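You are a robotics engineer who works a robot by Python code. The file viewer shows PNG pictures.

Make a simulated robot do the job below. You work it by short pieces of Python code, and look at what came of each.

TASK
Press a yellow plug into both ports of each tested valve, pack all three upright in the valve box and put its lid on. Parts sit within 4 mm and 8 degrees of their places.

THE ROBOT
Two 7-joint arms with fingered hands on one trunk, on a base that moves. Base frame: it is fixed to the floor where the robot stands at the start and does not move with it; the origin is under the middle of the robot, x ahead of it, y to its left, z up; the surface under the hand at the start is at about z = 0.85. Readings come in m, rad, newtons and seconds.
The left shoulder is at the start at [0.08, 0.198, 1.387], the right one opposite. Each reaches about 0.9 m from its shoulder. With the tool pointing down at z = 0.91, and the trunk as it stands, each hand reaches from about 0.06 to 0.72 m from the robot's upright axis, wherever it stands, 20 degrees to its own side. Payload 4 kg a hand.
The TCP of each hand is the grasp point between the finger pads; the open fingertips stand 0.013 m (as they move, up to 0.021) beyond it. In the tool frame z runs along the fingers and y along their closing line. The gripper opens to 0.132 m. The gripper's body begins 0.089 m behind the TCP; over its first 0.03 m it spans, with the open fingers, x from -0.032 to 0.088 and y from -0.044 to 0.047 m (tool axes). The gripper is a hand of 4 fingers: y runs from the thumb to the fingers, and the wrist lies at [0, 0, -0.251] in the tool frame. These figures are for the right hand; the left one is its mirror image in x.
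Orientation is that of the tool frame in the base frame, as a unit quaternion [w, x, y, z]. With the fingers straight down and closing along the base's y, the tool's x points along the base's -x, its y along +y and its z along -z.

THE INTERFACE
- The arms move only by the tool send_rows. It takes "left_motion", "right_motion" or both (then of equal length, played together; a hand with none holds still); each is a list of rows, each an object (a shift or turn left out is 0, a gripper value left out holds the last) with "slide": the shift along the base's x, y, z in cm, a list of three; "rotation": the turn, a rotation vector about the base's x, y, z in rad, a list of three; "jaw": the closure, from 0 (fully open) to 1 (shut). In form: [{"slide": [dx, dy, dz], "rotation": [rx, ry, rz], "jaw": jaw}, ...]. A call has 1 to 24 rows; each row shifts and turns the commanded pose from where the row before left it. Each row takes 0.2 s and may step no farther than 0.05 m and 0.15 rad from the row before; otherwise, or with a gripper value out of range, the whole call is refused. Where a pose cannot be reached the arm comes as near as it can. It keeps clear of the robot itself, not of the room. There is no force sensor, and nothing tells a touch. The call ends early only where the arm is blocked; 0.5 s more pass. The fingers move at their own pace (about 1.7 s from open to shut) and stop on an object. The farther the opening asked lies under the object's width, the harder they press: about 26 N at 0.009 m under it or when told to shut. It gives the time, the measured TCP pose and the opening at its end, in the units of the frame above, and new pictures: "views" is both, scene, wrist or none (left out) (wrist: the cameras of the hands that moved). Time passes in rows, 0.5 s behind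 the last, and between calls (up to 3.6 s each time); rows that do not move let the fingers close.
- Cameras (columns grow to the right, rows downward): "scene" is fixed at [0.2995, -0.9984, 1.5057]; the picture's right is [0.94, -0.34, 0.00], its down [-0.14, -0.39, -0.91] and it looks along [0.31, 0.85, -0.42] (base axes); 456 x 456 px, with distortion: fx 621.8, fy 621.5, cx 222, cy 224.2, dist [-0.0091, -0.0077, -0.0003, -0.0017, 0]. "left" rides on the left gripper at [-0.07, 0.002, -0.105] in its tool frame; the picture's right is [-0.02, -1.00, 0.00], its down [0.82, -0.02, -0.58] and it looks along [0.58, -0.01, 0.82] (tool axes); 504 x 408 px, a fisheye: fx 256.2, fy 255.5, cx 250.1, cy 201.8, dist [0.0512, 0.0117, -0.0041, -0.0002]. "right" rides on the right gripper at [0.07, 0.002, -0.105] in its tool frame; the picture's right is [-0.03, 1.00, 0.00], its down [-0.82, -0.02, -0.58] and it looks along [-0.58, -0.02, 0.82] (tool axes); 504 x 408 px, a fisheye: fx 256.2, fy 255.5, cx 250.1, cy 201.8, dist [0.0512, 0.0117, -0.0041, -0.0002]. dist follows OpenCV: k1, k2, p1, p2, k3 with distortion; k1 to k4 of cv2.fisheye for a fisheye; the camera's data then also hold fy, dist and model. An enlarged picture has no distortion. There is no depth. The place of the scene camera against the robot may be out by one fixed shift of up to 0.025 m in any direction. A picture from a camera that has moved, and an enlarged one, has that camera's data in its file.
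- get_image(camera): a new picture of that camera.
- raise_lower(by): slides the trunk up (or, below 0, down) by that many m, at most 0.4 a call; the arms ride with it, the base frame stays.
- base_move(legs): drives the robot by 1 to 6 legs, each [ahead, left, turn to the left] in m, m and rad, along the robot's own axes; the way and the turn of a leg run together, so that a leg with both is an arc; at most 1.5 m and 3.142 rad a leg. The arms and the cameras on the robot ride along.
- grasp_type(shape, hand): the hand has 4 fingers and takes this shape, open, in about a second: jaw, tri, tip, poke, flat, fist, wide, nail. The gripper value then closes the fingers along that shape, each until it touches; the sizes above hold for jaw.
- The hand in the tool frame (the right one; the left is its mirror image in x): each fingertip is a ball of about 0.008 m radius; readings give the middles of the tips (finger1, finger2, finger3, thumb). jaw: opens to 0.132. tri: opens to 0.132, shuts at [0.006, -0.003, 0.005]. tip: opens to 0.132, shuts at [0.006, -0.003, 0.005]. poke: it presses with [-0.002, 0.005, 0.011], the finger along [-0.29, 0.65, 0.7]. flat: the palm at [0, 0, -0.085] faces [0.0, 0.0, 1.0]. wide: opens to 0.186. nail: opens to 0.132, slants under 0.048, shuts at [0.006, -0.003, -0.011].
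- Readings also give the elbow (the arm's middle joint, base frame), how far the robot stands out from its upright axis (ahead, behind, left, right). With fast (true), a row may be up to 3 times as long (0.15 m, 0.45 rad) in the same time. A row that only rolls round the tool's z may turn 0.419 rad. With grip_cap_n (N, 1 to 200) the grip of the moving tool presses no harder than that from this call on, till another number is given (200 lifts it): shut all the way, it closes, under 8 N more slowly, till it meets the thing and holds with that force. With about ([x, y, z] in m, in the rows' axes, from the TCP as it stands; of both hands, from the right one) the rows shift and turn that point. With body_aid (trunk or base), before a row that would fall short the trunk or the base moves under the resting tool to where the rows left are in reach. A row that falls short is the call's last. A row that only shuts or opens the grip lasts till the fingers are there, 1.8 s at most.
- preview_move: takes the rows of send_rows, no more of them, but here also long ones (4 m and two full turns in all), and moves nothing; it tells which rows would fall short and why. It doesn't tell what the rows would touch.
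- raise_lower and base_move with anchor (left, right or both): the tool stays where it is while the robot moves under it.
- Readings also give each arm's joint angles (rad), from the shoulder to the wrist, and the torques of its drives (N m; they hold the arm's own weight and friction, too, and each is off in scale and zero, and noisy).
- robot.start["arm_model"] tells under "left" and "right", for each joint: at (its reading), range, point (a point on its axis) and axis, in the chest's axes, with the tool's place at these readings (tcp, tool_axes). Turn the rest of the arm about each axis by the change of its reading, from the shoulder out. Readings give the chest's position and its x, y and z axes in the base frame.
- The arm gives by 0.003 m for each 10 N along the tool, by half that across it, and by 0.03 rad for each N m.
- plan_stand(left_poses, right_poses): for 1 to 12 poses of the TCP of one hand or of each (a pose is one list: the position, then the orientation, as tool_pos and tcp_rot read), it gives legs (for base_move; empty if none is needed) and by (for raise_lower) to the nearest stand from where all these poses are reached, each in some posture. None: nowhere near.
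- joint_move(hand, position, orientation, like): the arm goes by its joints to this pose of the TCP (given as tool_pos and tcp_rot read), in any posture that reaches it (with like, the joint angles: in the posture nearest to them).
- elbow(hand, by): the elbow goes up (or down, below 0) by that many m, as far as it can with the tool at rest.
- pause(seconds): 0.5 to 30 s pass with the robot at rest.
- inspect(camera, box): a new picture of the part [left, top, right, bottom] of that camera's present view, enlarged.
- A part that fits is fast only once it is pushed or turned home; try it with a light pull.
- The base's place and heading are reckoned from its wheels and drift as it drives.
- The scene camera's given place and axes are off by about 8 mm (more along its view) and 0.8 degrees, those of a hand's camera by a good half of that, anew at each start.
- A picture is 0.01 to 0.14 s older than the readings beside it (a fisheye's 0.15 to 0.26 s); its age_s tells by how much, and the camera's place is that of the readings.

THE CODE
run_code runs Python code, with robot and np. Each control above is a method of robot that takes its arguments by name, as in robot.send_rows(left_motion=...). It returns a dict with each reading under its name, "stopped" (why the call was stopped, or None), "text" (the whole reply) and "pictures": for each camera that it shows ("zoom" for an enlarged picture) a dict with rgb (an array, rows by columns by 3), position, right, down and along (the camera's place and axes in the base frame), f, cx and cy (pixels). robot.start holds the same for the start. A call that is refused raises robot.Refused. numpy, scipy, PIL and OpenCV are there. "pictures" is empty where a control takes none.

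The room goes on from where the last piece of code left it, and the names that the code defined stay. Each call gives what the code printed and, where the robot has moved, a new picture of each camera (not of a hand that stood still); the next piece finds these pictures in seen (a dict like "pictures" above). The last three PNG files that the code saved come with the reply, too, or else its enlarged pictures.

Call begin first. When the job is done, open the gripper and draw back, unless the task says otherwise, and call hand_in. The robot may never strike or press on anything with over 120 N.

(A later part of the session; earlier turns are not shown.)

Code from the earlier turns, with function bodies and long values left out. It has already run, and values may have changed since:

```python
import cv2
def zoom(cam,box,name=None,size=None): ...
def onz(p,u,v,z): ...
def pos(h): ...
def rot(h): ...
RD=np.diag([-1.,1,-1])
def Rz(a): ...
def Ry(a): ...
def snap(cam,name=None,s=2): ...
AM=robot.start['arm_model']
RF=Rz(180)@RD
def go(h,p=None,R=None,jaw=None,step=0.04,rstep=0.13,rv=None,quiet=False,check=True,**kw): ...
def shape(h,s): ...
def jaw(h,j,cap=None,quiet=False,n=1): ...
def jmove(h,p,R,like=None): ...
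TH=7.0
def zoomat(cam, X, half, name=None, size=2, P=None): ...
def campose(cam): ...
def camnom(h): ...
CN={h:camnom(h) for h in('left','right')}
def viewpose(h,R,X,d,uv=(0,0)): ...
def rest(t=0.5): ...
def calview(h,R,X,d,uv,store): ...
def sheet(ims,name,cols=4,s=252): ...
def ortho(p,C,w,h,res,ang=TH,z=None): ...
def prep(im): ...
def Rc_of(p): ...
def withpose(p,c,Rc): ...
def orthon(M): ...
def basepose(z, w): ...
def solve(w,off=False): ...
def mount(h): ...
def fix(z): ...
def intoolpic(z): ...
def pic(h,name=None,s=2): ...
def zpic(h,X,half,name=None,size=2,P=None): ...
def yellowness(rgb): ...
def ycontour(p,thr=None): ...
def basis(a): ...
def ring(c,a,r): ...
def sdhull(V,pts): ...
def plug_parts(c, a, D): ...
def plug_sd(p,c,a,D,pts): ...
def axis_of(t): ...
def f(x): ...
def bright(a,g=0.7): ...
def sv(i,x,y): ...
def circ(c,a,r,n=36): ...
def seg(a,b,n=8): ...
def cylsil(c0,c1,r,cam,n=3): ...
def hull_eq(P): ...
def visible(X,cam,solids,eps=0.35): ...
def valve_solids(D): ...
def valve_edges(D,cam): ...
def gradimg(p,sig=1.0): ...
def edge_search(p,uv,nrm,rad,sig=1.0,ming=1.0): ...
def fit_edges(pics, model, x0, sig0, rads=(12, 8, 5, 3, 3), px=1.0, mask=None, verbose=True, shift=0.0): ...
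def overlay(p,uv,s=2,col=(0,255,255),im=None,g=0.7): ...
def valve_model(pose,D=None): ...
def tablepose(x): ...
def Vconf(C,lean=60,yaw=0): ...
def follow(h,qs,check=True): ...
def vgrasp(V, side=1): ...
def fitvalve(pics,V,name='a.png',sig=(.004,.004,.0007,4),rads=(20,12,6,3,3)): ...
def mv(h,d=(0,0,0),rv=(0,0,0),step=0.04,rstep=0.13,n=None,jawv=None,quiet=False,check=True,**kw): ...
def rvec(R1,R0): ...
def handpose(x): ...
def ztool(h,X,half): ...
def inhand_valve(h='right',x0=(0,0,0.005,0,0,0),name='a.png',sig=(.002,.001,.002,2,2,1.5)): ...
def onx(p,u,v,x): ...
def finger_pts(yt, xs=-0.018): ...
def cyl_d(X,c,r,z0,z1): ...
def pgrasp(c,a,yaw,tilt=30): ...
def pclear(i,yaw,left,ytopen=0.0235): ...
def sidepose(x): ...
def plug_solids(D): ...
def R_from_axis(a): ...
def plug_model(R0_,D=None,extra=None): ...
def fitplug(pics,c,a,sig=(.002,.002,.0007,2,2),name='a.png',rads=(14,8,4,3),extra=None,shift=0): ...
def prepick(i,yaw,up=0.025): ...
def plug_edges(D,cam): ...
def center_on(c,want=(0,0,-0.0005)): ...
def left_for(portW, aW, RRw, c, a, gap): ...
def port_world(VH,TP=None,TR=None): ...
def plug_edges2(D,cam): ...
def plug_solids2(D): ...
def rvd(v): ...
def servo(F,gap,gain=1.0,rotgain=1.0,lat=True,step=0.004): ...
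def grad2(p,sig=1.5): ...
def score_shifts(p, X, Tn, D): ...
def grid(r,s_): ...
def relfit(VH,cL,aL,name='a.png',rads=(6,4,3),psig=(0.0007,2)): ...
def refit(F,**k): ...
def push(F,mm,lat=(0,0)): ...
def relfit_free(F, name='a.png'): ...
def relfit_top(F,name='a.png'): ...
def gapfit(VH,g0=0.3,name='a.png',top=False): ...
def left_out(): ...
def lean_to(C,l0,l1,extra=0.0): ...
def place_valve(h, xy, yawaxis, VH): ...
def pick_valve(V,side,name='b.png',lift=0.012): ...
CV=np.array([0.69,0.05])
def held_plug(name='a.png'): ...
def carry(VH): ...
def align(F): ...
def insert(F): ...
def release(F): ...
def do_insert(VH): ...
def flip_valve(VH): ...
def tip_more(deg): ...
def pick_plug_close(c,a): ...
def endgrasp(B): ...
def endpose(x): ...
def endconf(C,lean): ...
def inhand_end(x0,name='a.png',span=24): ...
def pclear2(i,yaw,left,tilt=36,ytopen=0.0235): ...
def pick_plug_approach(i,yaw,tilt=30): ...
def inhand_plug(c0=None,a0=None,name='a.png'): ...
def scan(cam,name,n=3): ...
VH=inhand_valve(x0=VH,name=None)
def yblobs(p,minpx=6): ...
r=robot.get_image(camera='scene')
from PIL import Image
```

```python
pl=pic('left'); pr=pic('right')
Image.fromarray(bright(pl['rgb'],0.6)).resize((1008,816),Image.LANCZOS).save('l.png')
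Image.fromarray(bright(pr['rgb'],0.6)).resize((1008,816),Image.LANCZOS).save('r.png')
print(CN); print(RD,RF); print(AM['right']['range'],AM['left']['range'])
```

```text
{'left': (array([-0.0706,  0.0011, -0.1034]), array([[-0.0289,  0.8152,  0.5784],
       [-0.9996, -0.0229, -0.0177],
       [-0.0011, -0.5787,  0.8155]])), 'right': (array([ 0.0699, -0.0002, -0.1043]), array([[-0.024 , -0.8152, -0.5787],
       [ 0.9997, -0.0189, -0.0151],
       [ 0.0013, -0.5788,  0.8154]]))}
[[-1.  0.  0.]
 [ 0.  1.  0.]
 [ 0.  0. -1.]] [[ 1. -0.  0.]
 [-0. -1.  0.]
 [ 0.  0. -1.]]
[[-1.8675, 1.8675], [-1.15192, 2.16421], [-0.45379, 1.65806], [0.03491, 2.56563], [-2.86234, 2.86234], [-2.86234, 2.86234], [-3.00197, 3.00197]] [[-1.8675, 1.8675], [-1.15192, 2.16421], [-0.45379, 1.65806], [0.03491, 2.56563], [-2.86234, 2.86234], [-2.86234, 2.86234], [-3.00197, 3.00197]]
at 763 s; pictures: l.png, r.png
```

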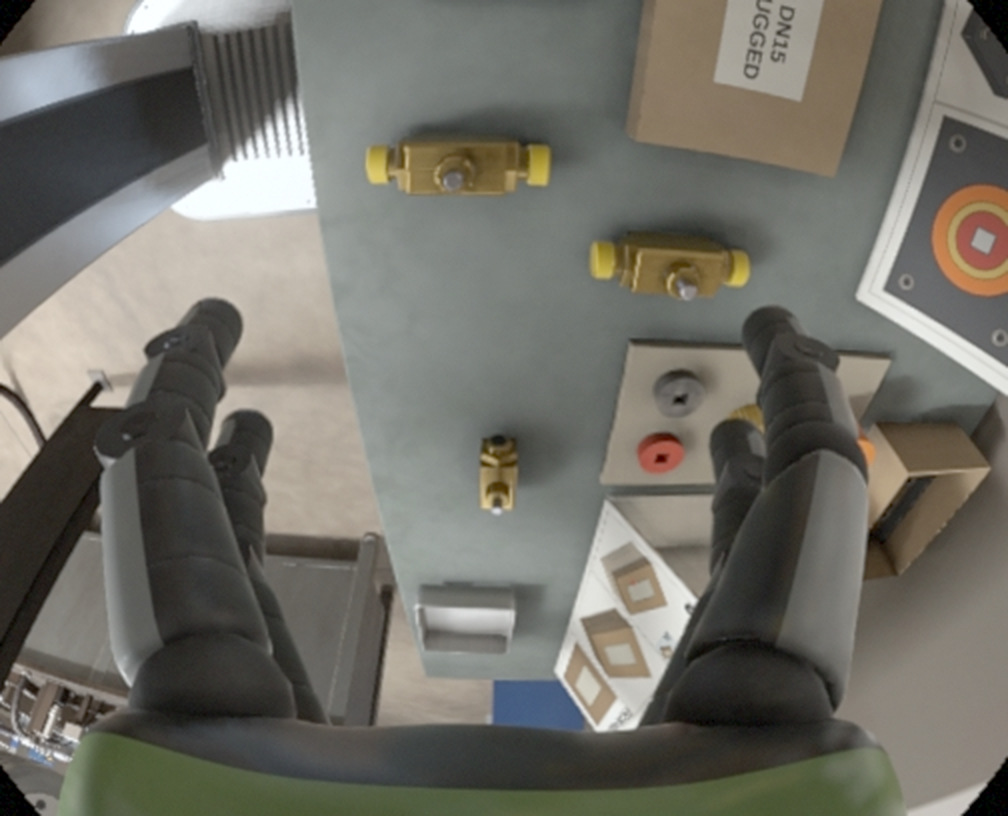

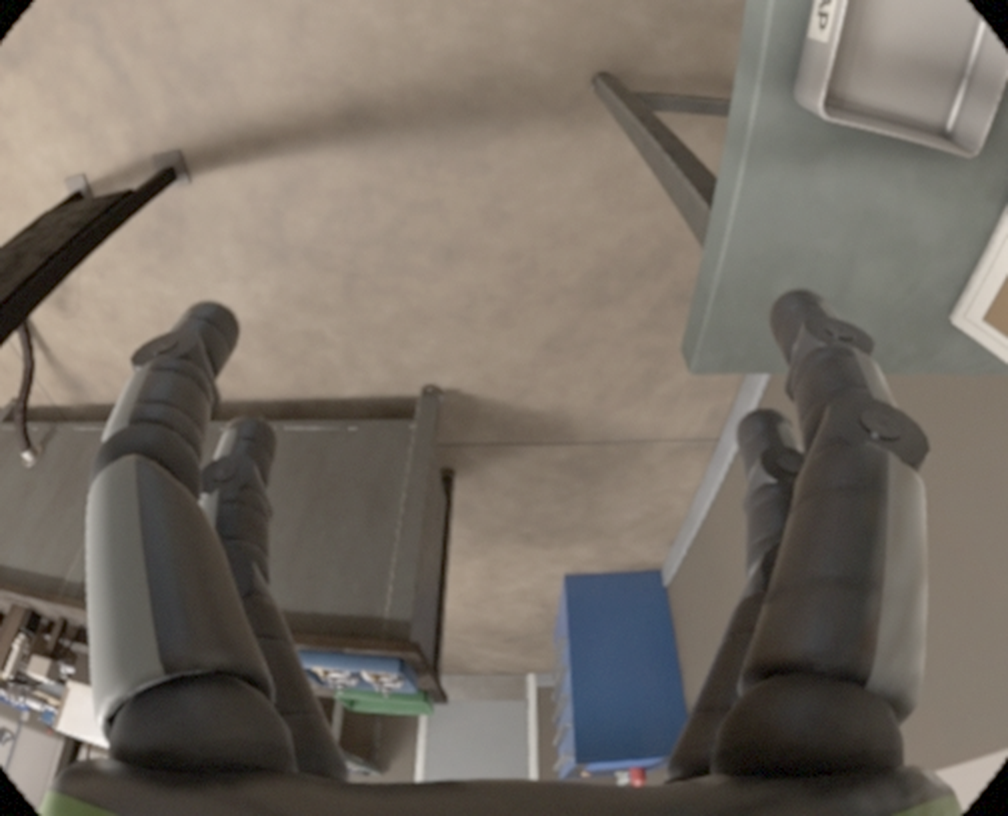

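```python
go('right',[0.38,-0.25,1.02],Rz(TH)@RD)
go('right',[0.36,-0.22,0.72],Rz(TH)@RD)
rest()
print(scan('right','s.png',3))
```

```text
right pos [ 0.3802 -0.2488  1.0183] open 0.1313 J [ 1.46 -0.82  1.46  1.41  1.25 -2.8  -1.78] perr [ 0.2  1.2 -1.7] rerr [ 0.25 -0.33 -0.12]
right pos [ 0.3591 -0.2203  0.7206] open 0.1313 J [ 1.5  -0.49  0.58  1.27  0.49 -1.64 -2.58] perr [-0.9 -0.3  0.6] rerr [0.34 0.02 0.11]
[(array([ 0.29, -0.27,  0.86]), array([0.35, 0.6 , 0.01]), 262), (array([ 0.29, -0.27,  0.86]), array([0.34, 0.6 , 0.01]), 856), (array([0.64, 0.15, 0.86]), array([-7.11, -8.42,  0.01]), 190), (array([0.65, 0.24, 0.86]), array([ -7.41, -10.23,   0.01]), 117)]
at 768 s; pictures: scene, right, s.png
```

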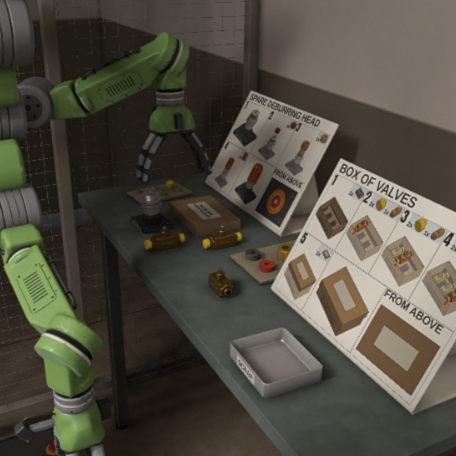

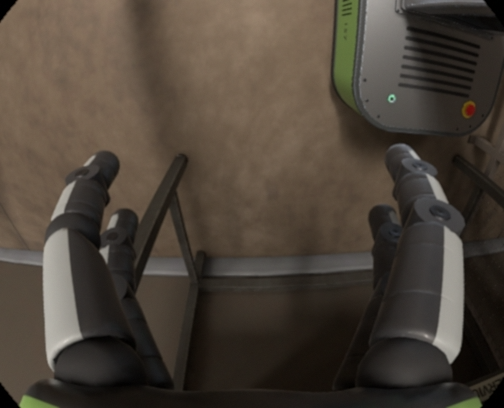

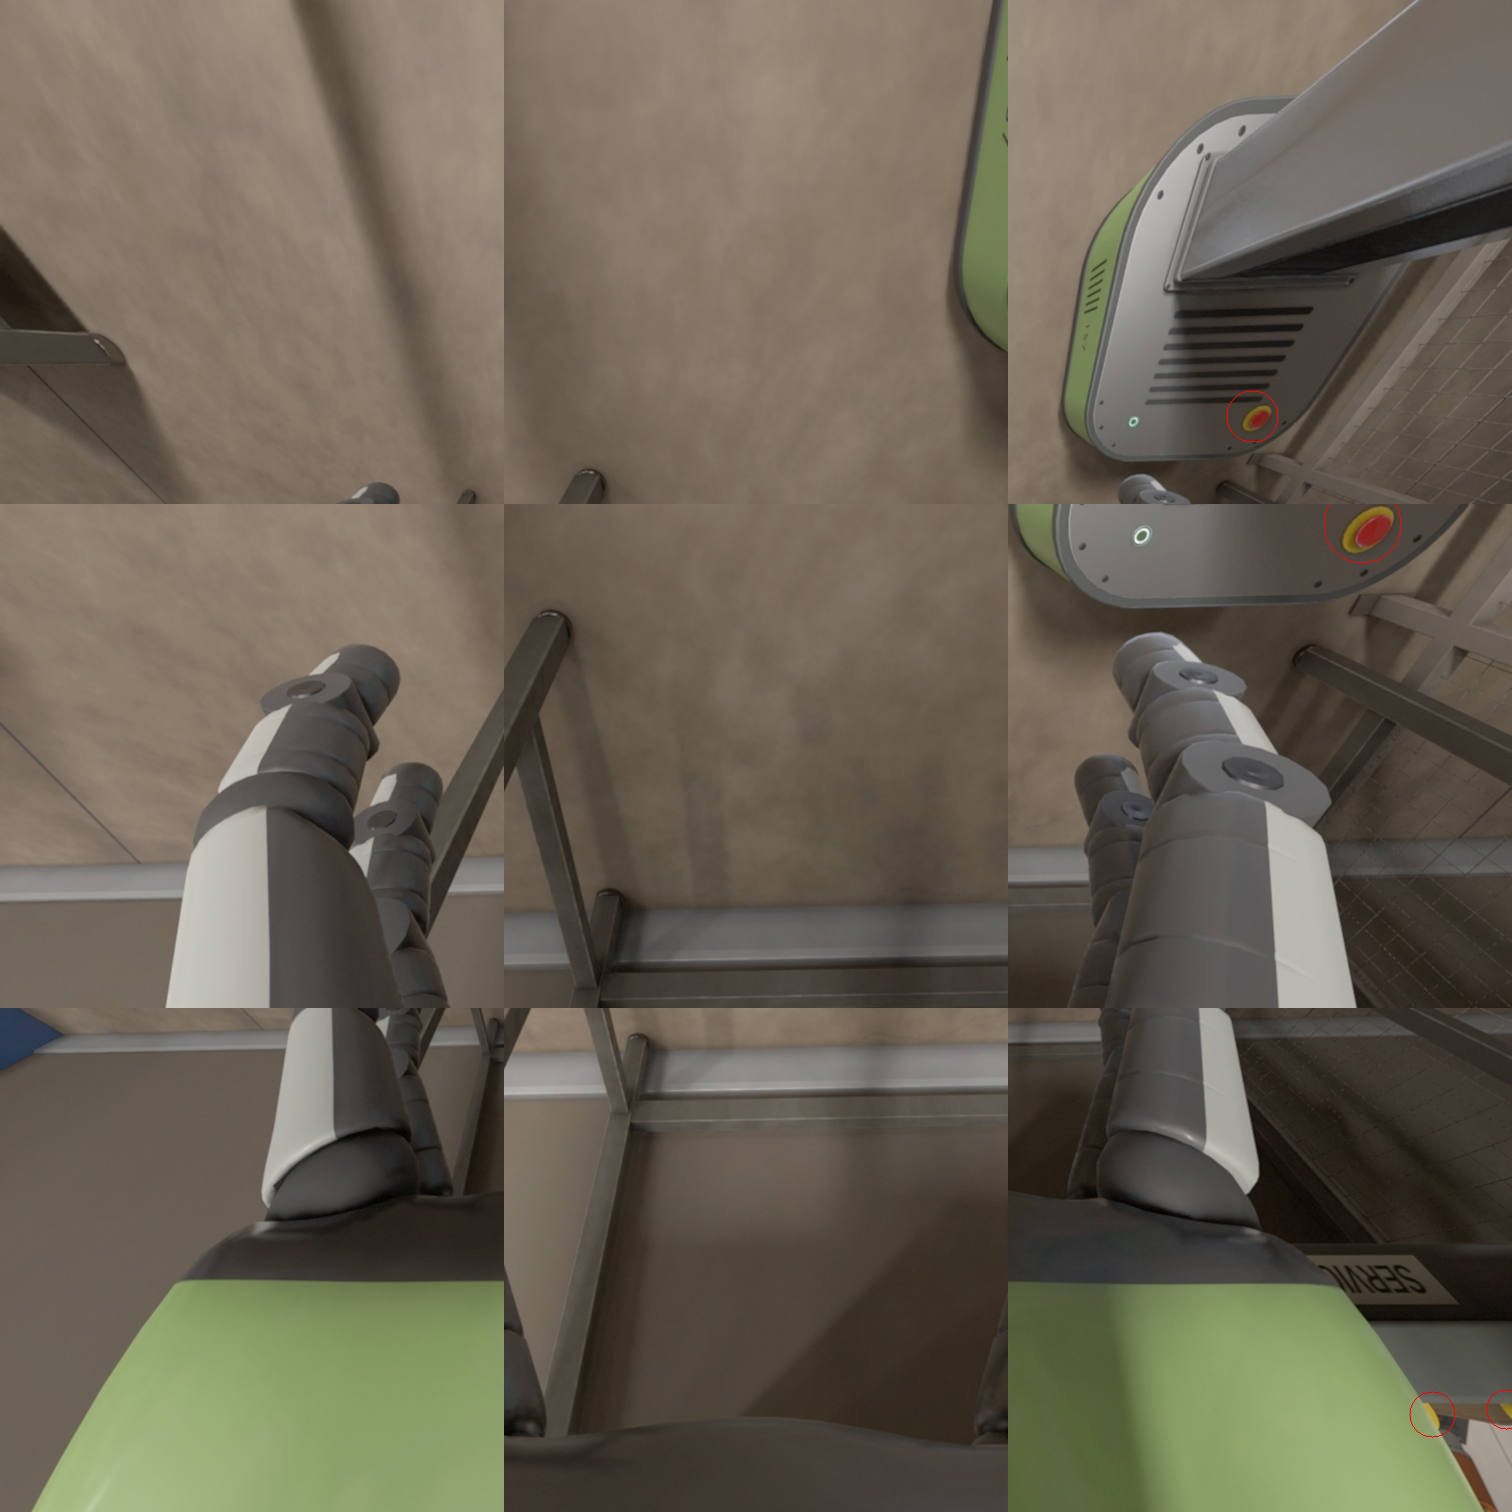

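```python
go('right',[0.36,-0.22,0.72],Rz(TH+35)@RD); rest()
print(scan('right','s1.png',3))
go('right',[0.36,-0.22,0.72],Rz(TH-50)@RD); rest()
print(scan('right','s2.png',3))
```

```text
Traceback (most recent call last):
  File "code103", line 1, in <module>
    go('right',[0.36,-0.22,0.72],Rz(TH+35)@RD); rest()
    ~~^^^^^^^^^^^^^^^^^^^^^^^^^^^^^^^^^^^^^^^^
  File "code11", line 16, in go
    raise RuntimeError('not moved: '+t)
RuntimeError: not moved: right hand would fall short: row 5 (row 5: joint 7 at its end (1 is at the shoulder); short by 0.001 m and 0.105 rad; another posture of the arm reaches the last pose; with body_aid the robot looks for a place from which the rows are in reach)
right fingertips at the last pose, as now bent (base frame): [[0.297, -0.175, 0.712], [0.324, -0.151, 0.713], [0.423, -0.261, 0.712], [0.395, -0.285, 0.713]]
at 768 s; pictures: scene
```

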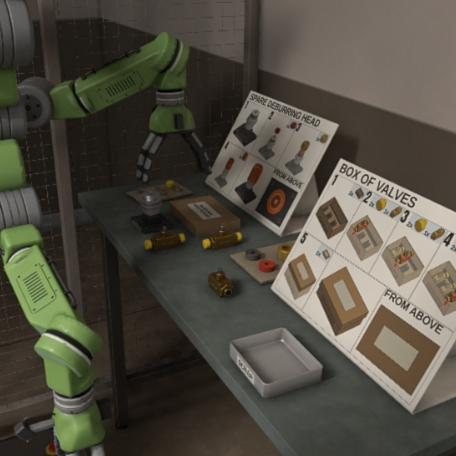

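```python
go('right',[0.36,-0.22,0.72],Rz(TH+21)@RD); rest()
print(scan('right','s1.png',3))
go('right',[0.36,-0.22,0.72],Rz(TH-60)@RD); rest()
print(scan('right','s2.png',3))
go('right',[0.36,-0.22,0.72],Rz(TH-150)@RD); rest()
print(scan('right','s3.png',3))
```

```text
right pos [ 0.3604 -0.2176  0.7186] open 0.1313 J [ 1.49 -0.5   0.56  1.3   0.48 -1.62 -2.95] perr [ 0.4  2.4 -1.4] rerr [-0.39  0.14  0.02]
[(array([ 0.3 , -0.29,  0.86]), array([0.32, 0.62, 0.01]), 33), (array([ 0.3 , -0.29,  0.86]), array([0.32, 0.62, 0.01]), 106)]
right pos [ 0.3603 -0.2202  0.7183] open 0.1313 J [ 1.5  -0.53  0.66  1.22  0.48 -1.6  -1.55] perr [ 0.3 -0.2 -1.7] rerr [-0.15 -0.05  0.13]
[(array([ 0.07, -1.3 ,  0.86]), array([ 5.28, 22.94,  0.01]), 2307), (array([-0.06, -2.89,  0.86]), array([ 7.92, 55.23,  0.01]), 28)]
right pos [ 0.3598 -0.2206  0.7206] open 0.1313 J [ 1.5  -0.59  0.78  1.13  0.46 -1.56  0.01] perr [-0.2 -0.6  0.6] rerr [-0.18  0.18  0.09]
[(array([ 0.42, -0.22,  0.86]), array([0.3 , 0.59, 0.01]), 967), (array([-0.27, -0.11,  0.86]), array([14.8 , -1.63,  0.01]), 66)]
at 777 s; pictures: scene, right, s1.png, s2.png, s3.png
```

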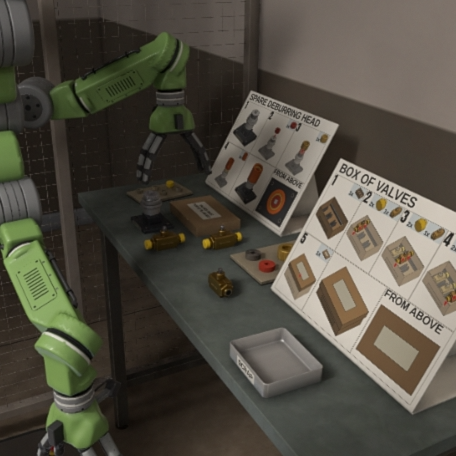

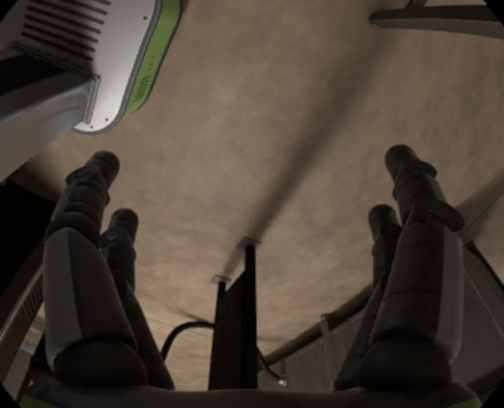

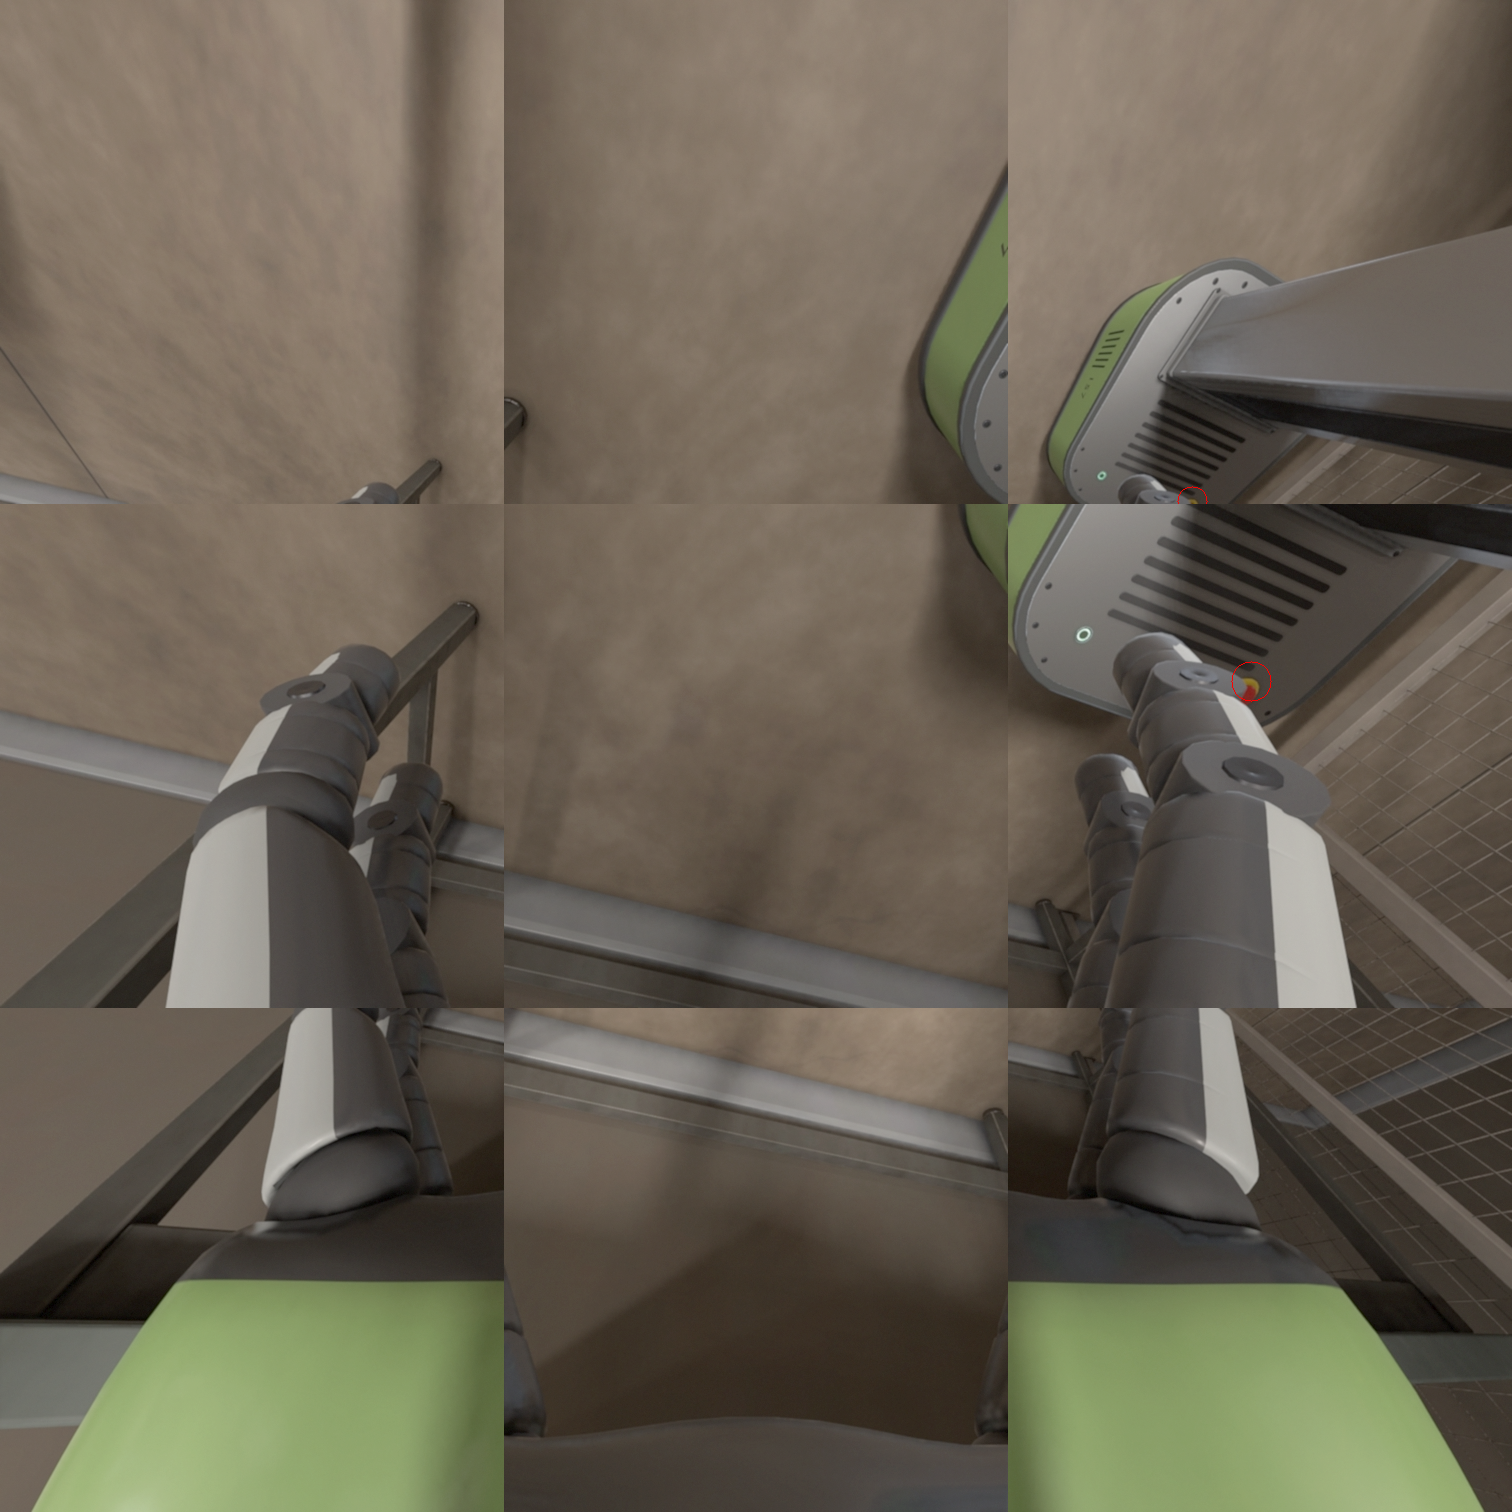

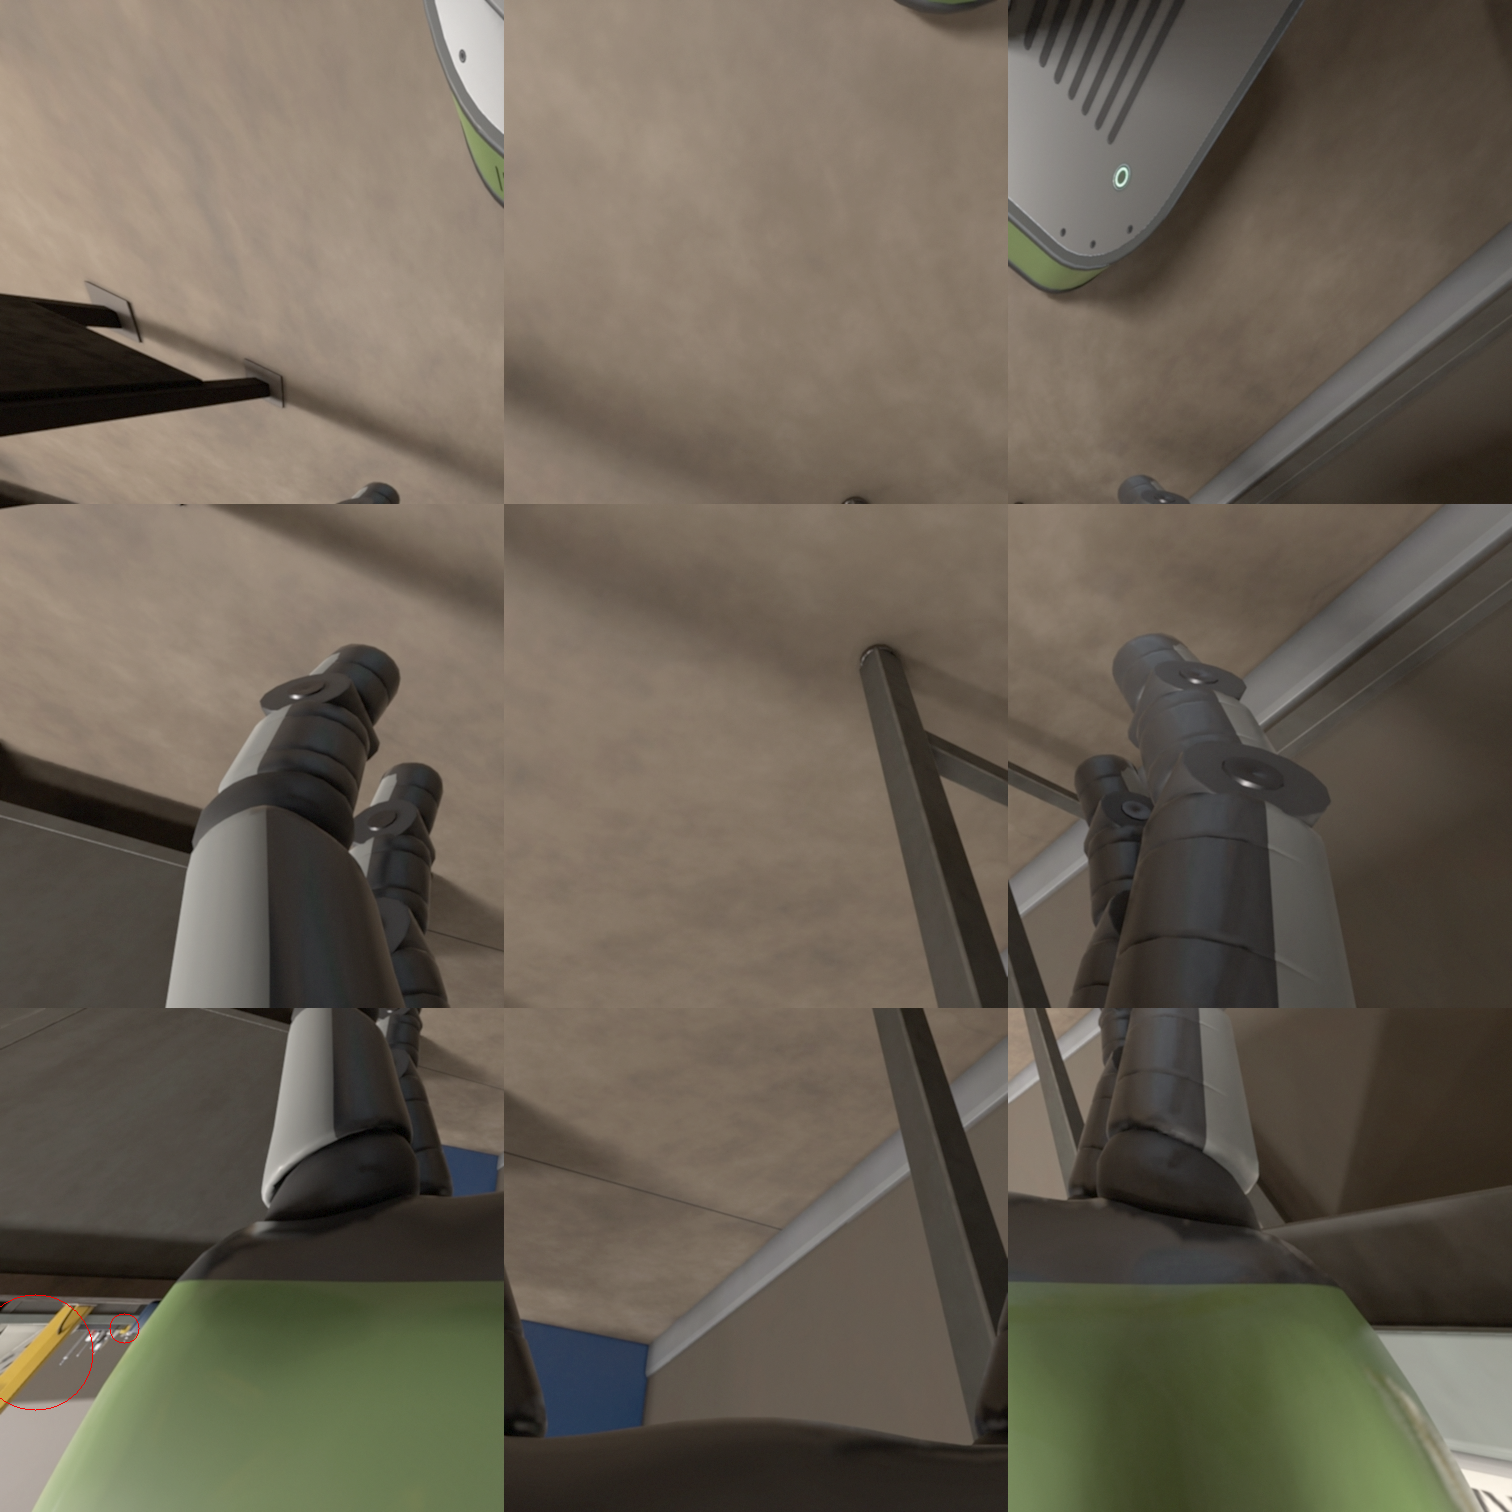

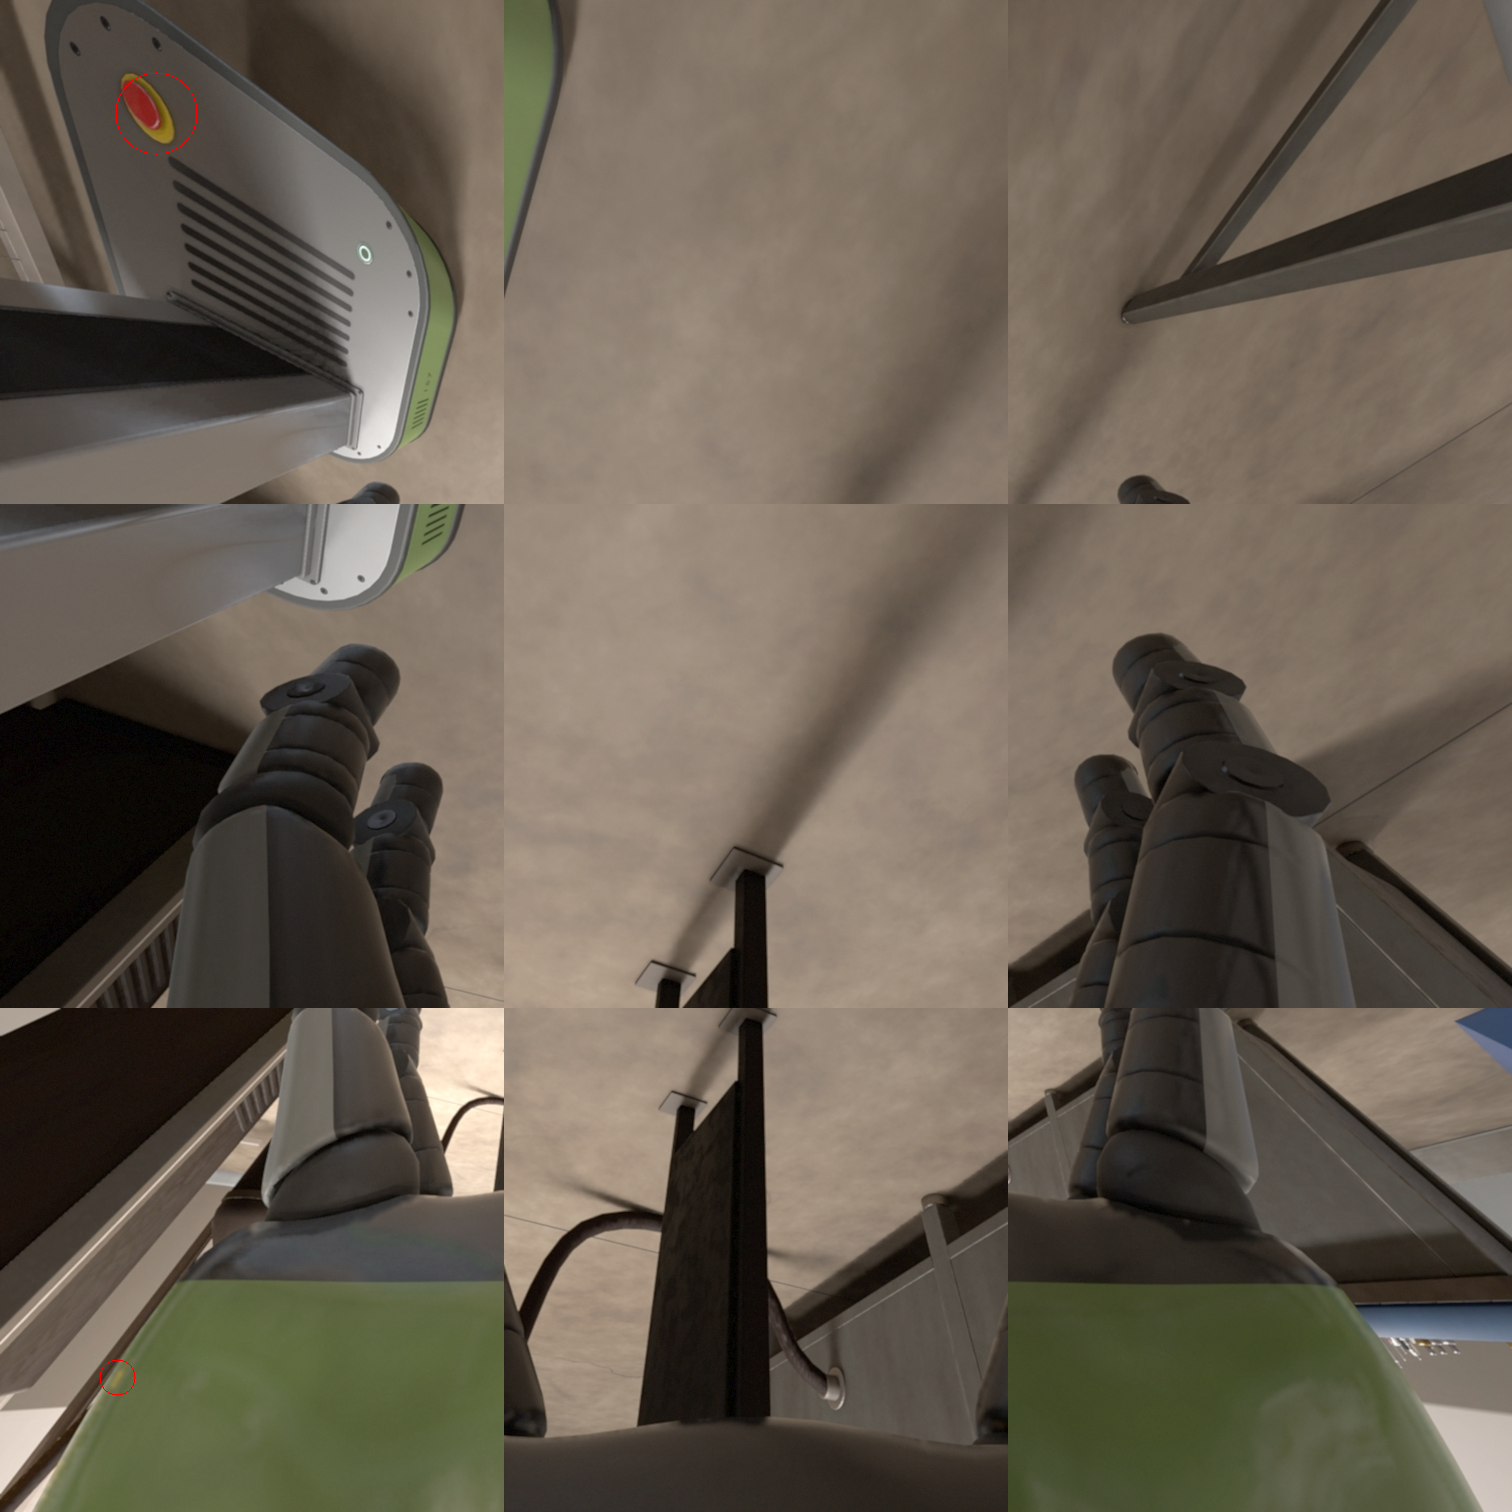

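```python
def yblobs2(p,minpx=5):
    a=cv2.GaussianBlur(p['rgb'],(0,0),0.8).astype(np.float32)
    R_,G_,B_=a[...,0],a[...,1],a[...,2]
    y=(np.minimum(R_,G_*1.15)-B_)/(R_+G_+B_+30)*3   # yellowness
    m=((y>0.62)&(G_>0.68*R_)&(G_<1.05*R_)&(R_>25)).astype(np.uint8)
    m=cv2.morphologyEx(m,cv2.MORPH_CLOSE,np.ones((7,7),np.uint8))
    n,lab,stt,cen=cv2.connectedComponentsWithStats(m)
    return [(cen[i],stt[i,4]) for i in range(1,n) if stt[i,4]>=minpx]
FOUND=[]
def farscan(cam,xs=(126,210,294),ys=(120,204,288),s_=84):
    tiles=[]
    for y in ys:
        for x in xs:
            p=zoom(cam,[int(x),int(y),int(x+s_),int(y+s_)])
            p['cam']=cam; p['tp']=pos(cam); p['tR']=rot(cam); p=fix(p)
            im=bright(p['rgb']).copy()
            for c,ar in yblobs2(p):
                o,d=p['position'],None
                X=onz(p,*c,0.01)
                u,v=int(c[0]),int(c[1])
                pad=np.pad(bright(p['rgb']),((40,40),(40,40),(0,0)))
                FOUND.append((X,ar,pad[v:v+80,u:u+80].copy(),np.array(o)))
                print(len(FOUND)-1,np.round(X,2),ar)
                cv2.circle(im,(u,v),int(12+np.sqrt(ar)),(255,0,0),1)
            tiles.append(im)
    return tiles
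for k,yw in enumerate([-180,-135,-90]):
    go('right',[0.36,-0.25,0.74],Rz(TH+yw)@RD@Ry(-22)); rest()
    print(rot('right')[:,2])
    sheet(farscan('right'),f's{k}.png',3,400)
```

```text
right pos [ 0.3601 -0.2512  0.741 ] open 0.1313 J [ 1.2  -0.44  0.81  0.94  0.18 -1.76  0.98] perr [ 0.1 -1.2  1. ] rerr [-0.36  0.17  0.2 ]
[-0.3725 -0.0531 -0.9265]
0 [-45.08   1.36   0.01] 1636
1 [21.05 -1.8   0.01] 5414
2 [ 7.01 -0.45  0.01] 16
3 [-10.44   0.15   0.01] 895
4 [-15.1    0.85   0.01] 175
5 [-65.81   1.98   0.01] 7
6 [20.88 -0.94  0.01] 803
7 [71.43 11.46  0.01] 234
8 [50.59 10.49  0.01] 40
9 [45.37  5.18  0.01] 27
10 [16.05  2.49  0.01] 144
right pos [ 0.3608 -0.2479  0.7379] open 0.1313 J [ 1.22 -0.66  0.77  1.2   0.02 -1.38  0.08] perr [ 0.8  2.1 -2.1] rerr [ 0.27 -0.05  0.17]
[-0.2259 -0.2895 -0.9301]
11 [-101.03 -193.31    0.01] 22
12 [24.93 58.01  0.01] 17
13 [20.94 53.98  0.01] 32
right pos [ 0.3584 -0.2501  0.742 ] open 0.1313 J [ 1.5  -0.77  0.74  1.33  0.25 -1.07 -1.19] perr [-1.6 -0.1  2. ] rerr [-0.07  0.34 -0.13]
[ 0.0393 -0.373  -0.927 ]
14 [ 7.78 33.29  0.01] 2553
15 [ 3.1  27.95  0.01] 37
16 [ 0.59 27.81  0.01] 68
at 783 s; pictures: scene, right, s0.png, s1.png, s2.png
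```

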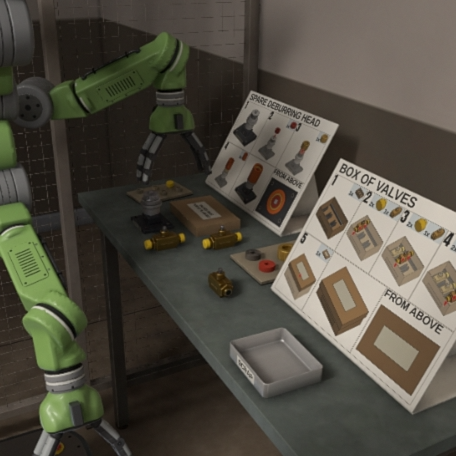

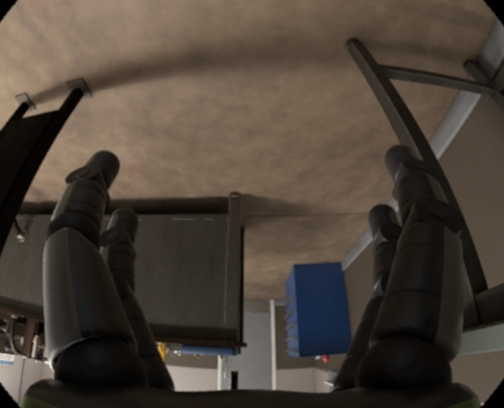

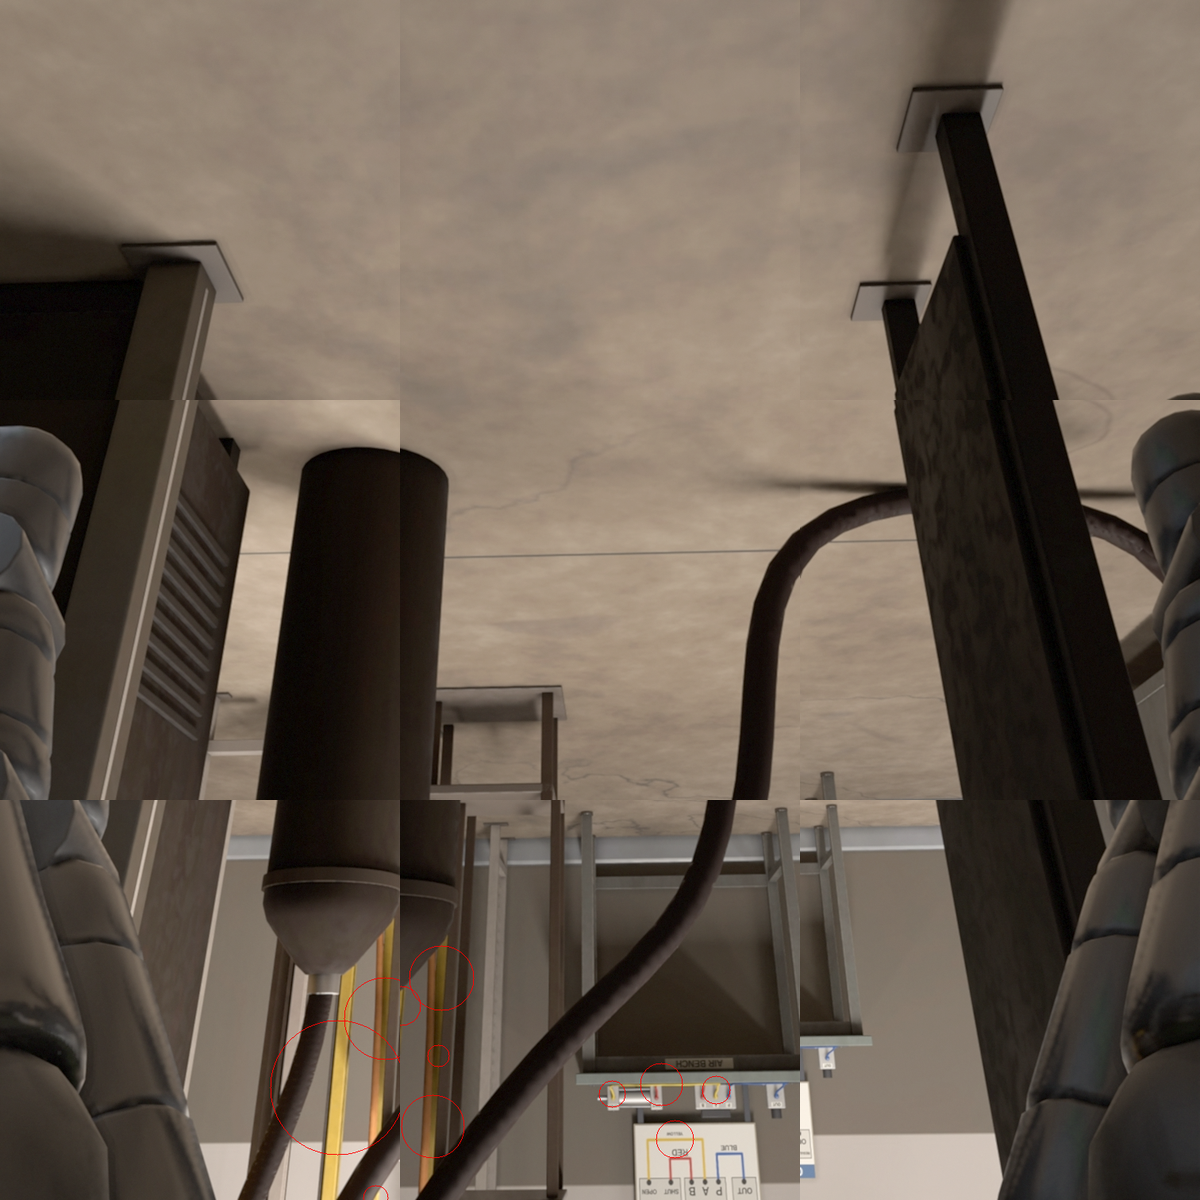

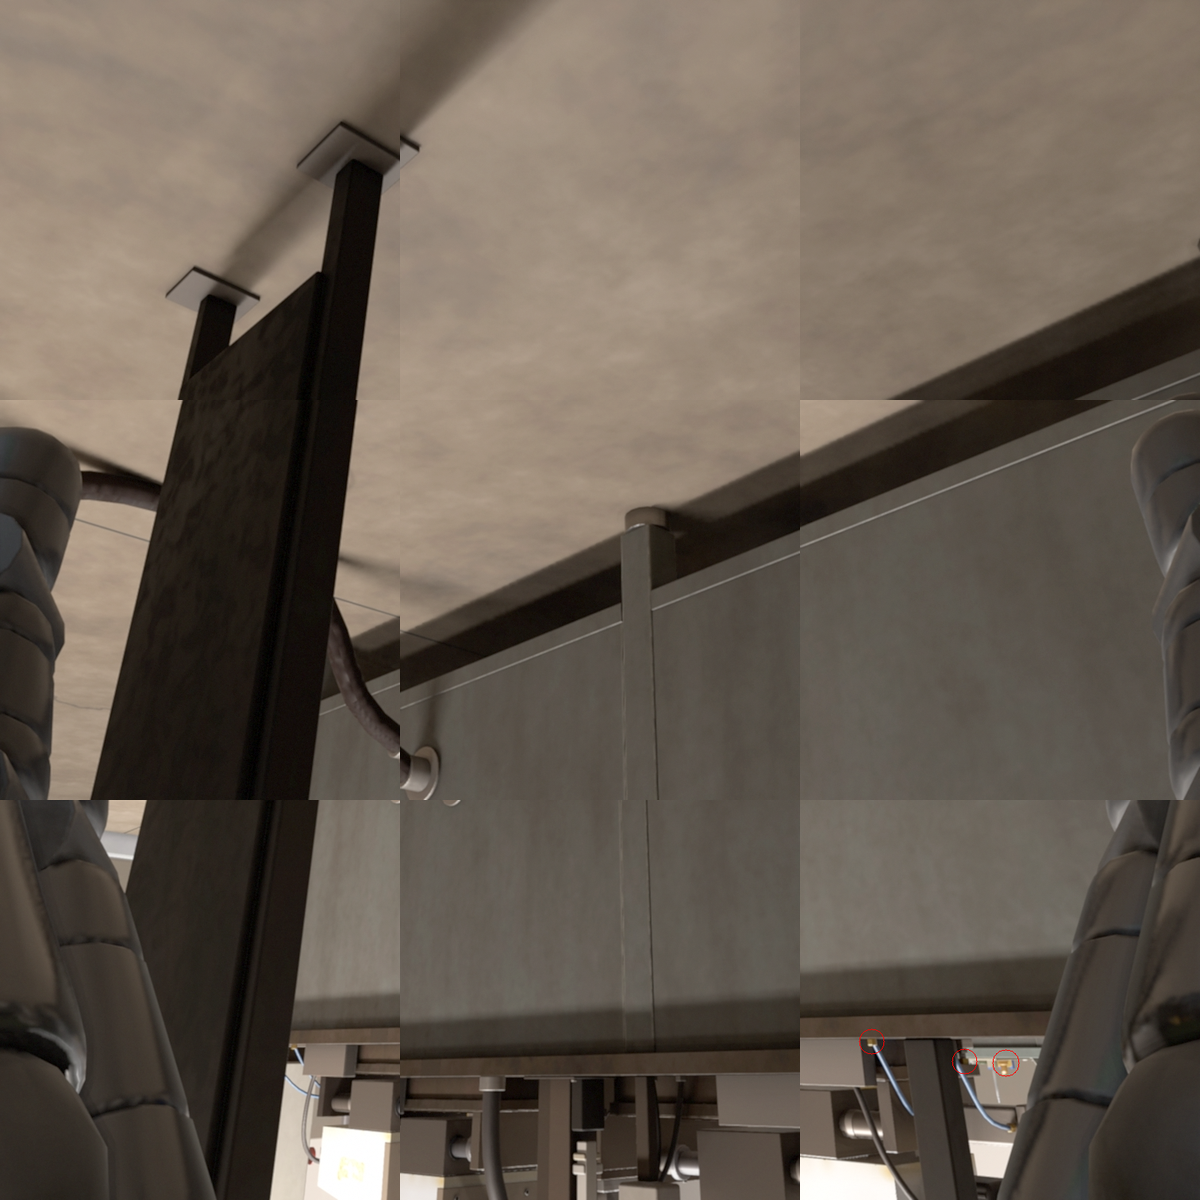

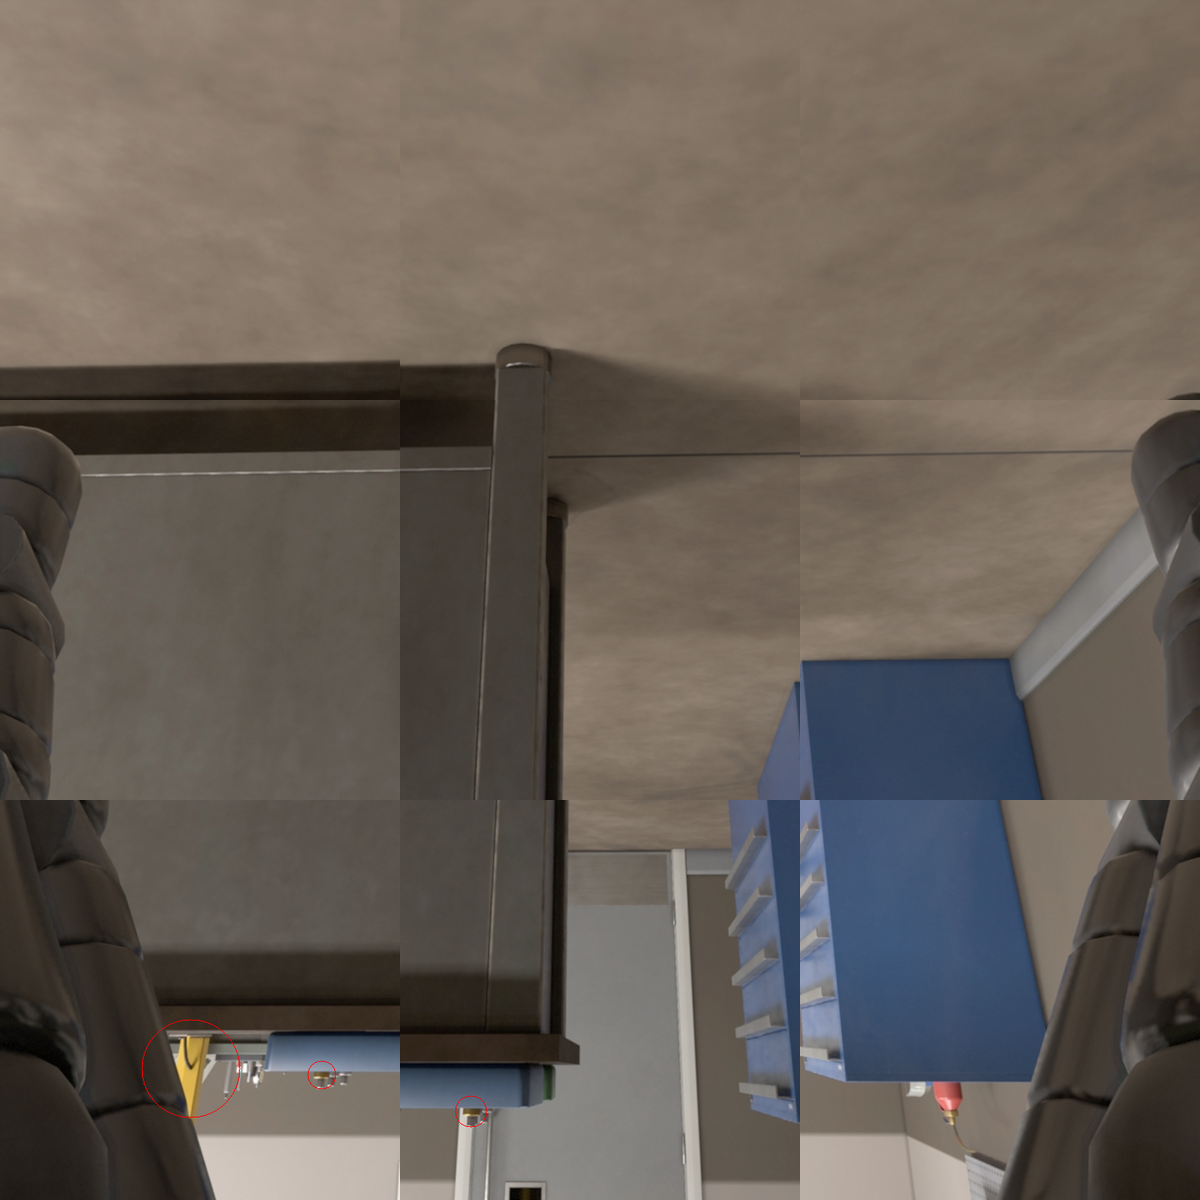

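```python
go('right',[0.40,-0.25,1.03],Rz(TH-90)@RD@Ry(-10))
go('left',[0.66,0.30,1.15],Rz(TH-45)@RF@Ry(10))
go('left',[0.68,0.30,1.20],Rz(TH)@RF@Ry(20)); rest()
print(rot('left')[:,2])
print(scan('left','s1.png',3))
```

```text
right pos [ 0.4013 -0.2505  1.0281] open 0.1313 J [ 1.35 -0.96  1.45  1.6   0.91 -2.46 -0.41] perr [ 1.3 -0.5 -1.9] rerr [-0.41  0.07 -0.33]
Traceback (most recent call last):
  File "code106", line 2, in <module>
    go('left',[0.66,0.30,1.15],Rz(TH-45)@RF@Ry(10))
    ~~^^^^^^^^^^^^^^^^^^^^^^^^^^^^^^^^^^^^^^^^^^^^^
  File "code11", line 16, in go
    raise RuntimeError('not moved: '+t)
RuntimeError: not moved: left hand would fall short: row 6, 7 (row 6: joint 3, 6 at its end (1 is at the shoulder); short by 0.016 m and 0.105 rad; no clear posture reaches the last pose from here; it does with the base 0.0 m ahead and 0.1 to the left; it does with the tool turned by [0.209, -0.157, 0.052] rad about the base axes; with body_aid the robot looks for a place from which the rows are in reach)
left fingertips at the last pose, as now bent (base frame): [[0.602, 0.252, 1.143], [0.63, 0.23, 1.148], [0.721, 0.346, 1.148], [0.692, 0.369, 1.143]]
at 785 s; pictures: scene, right
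```

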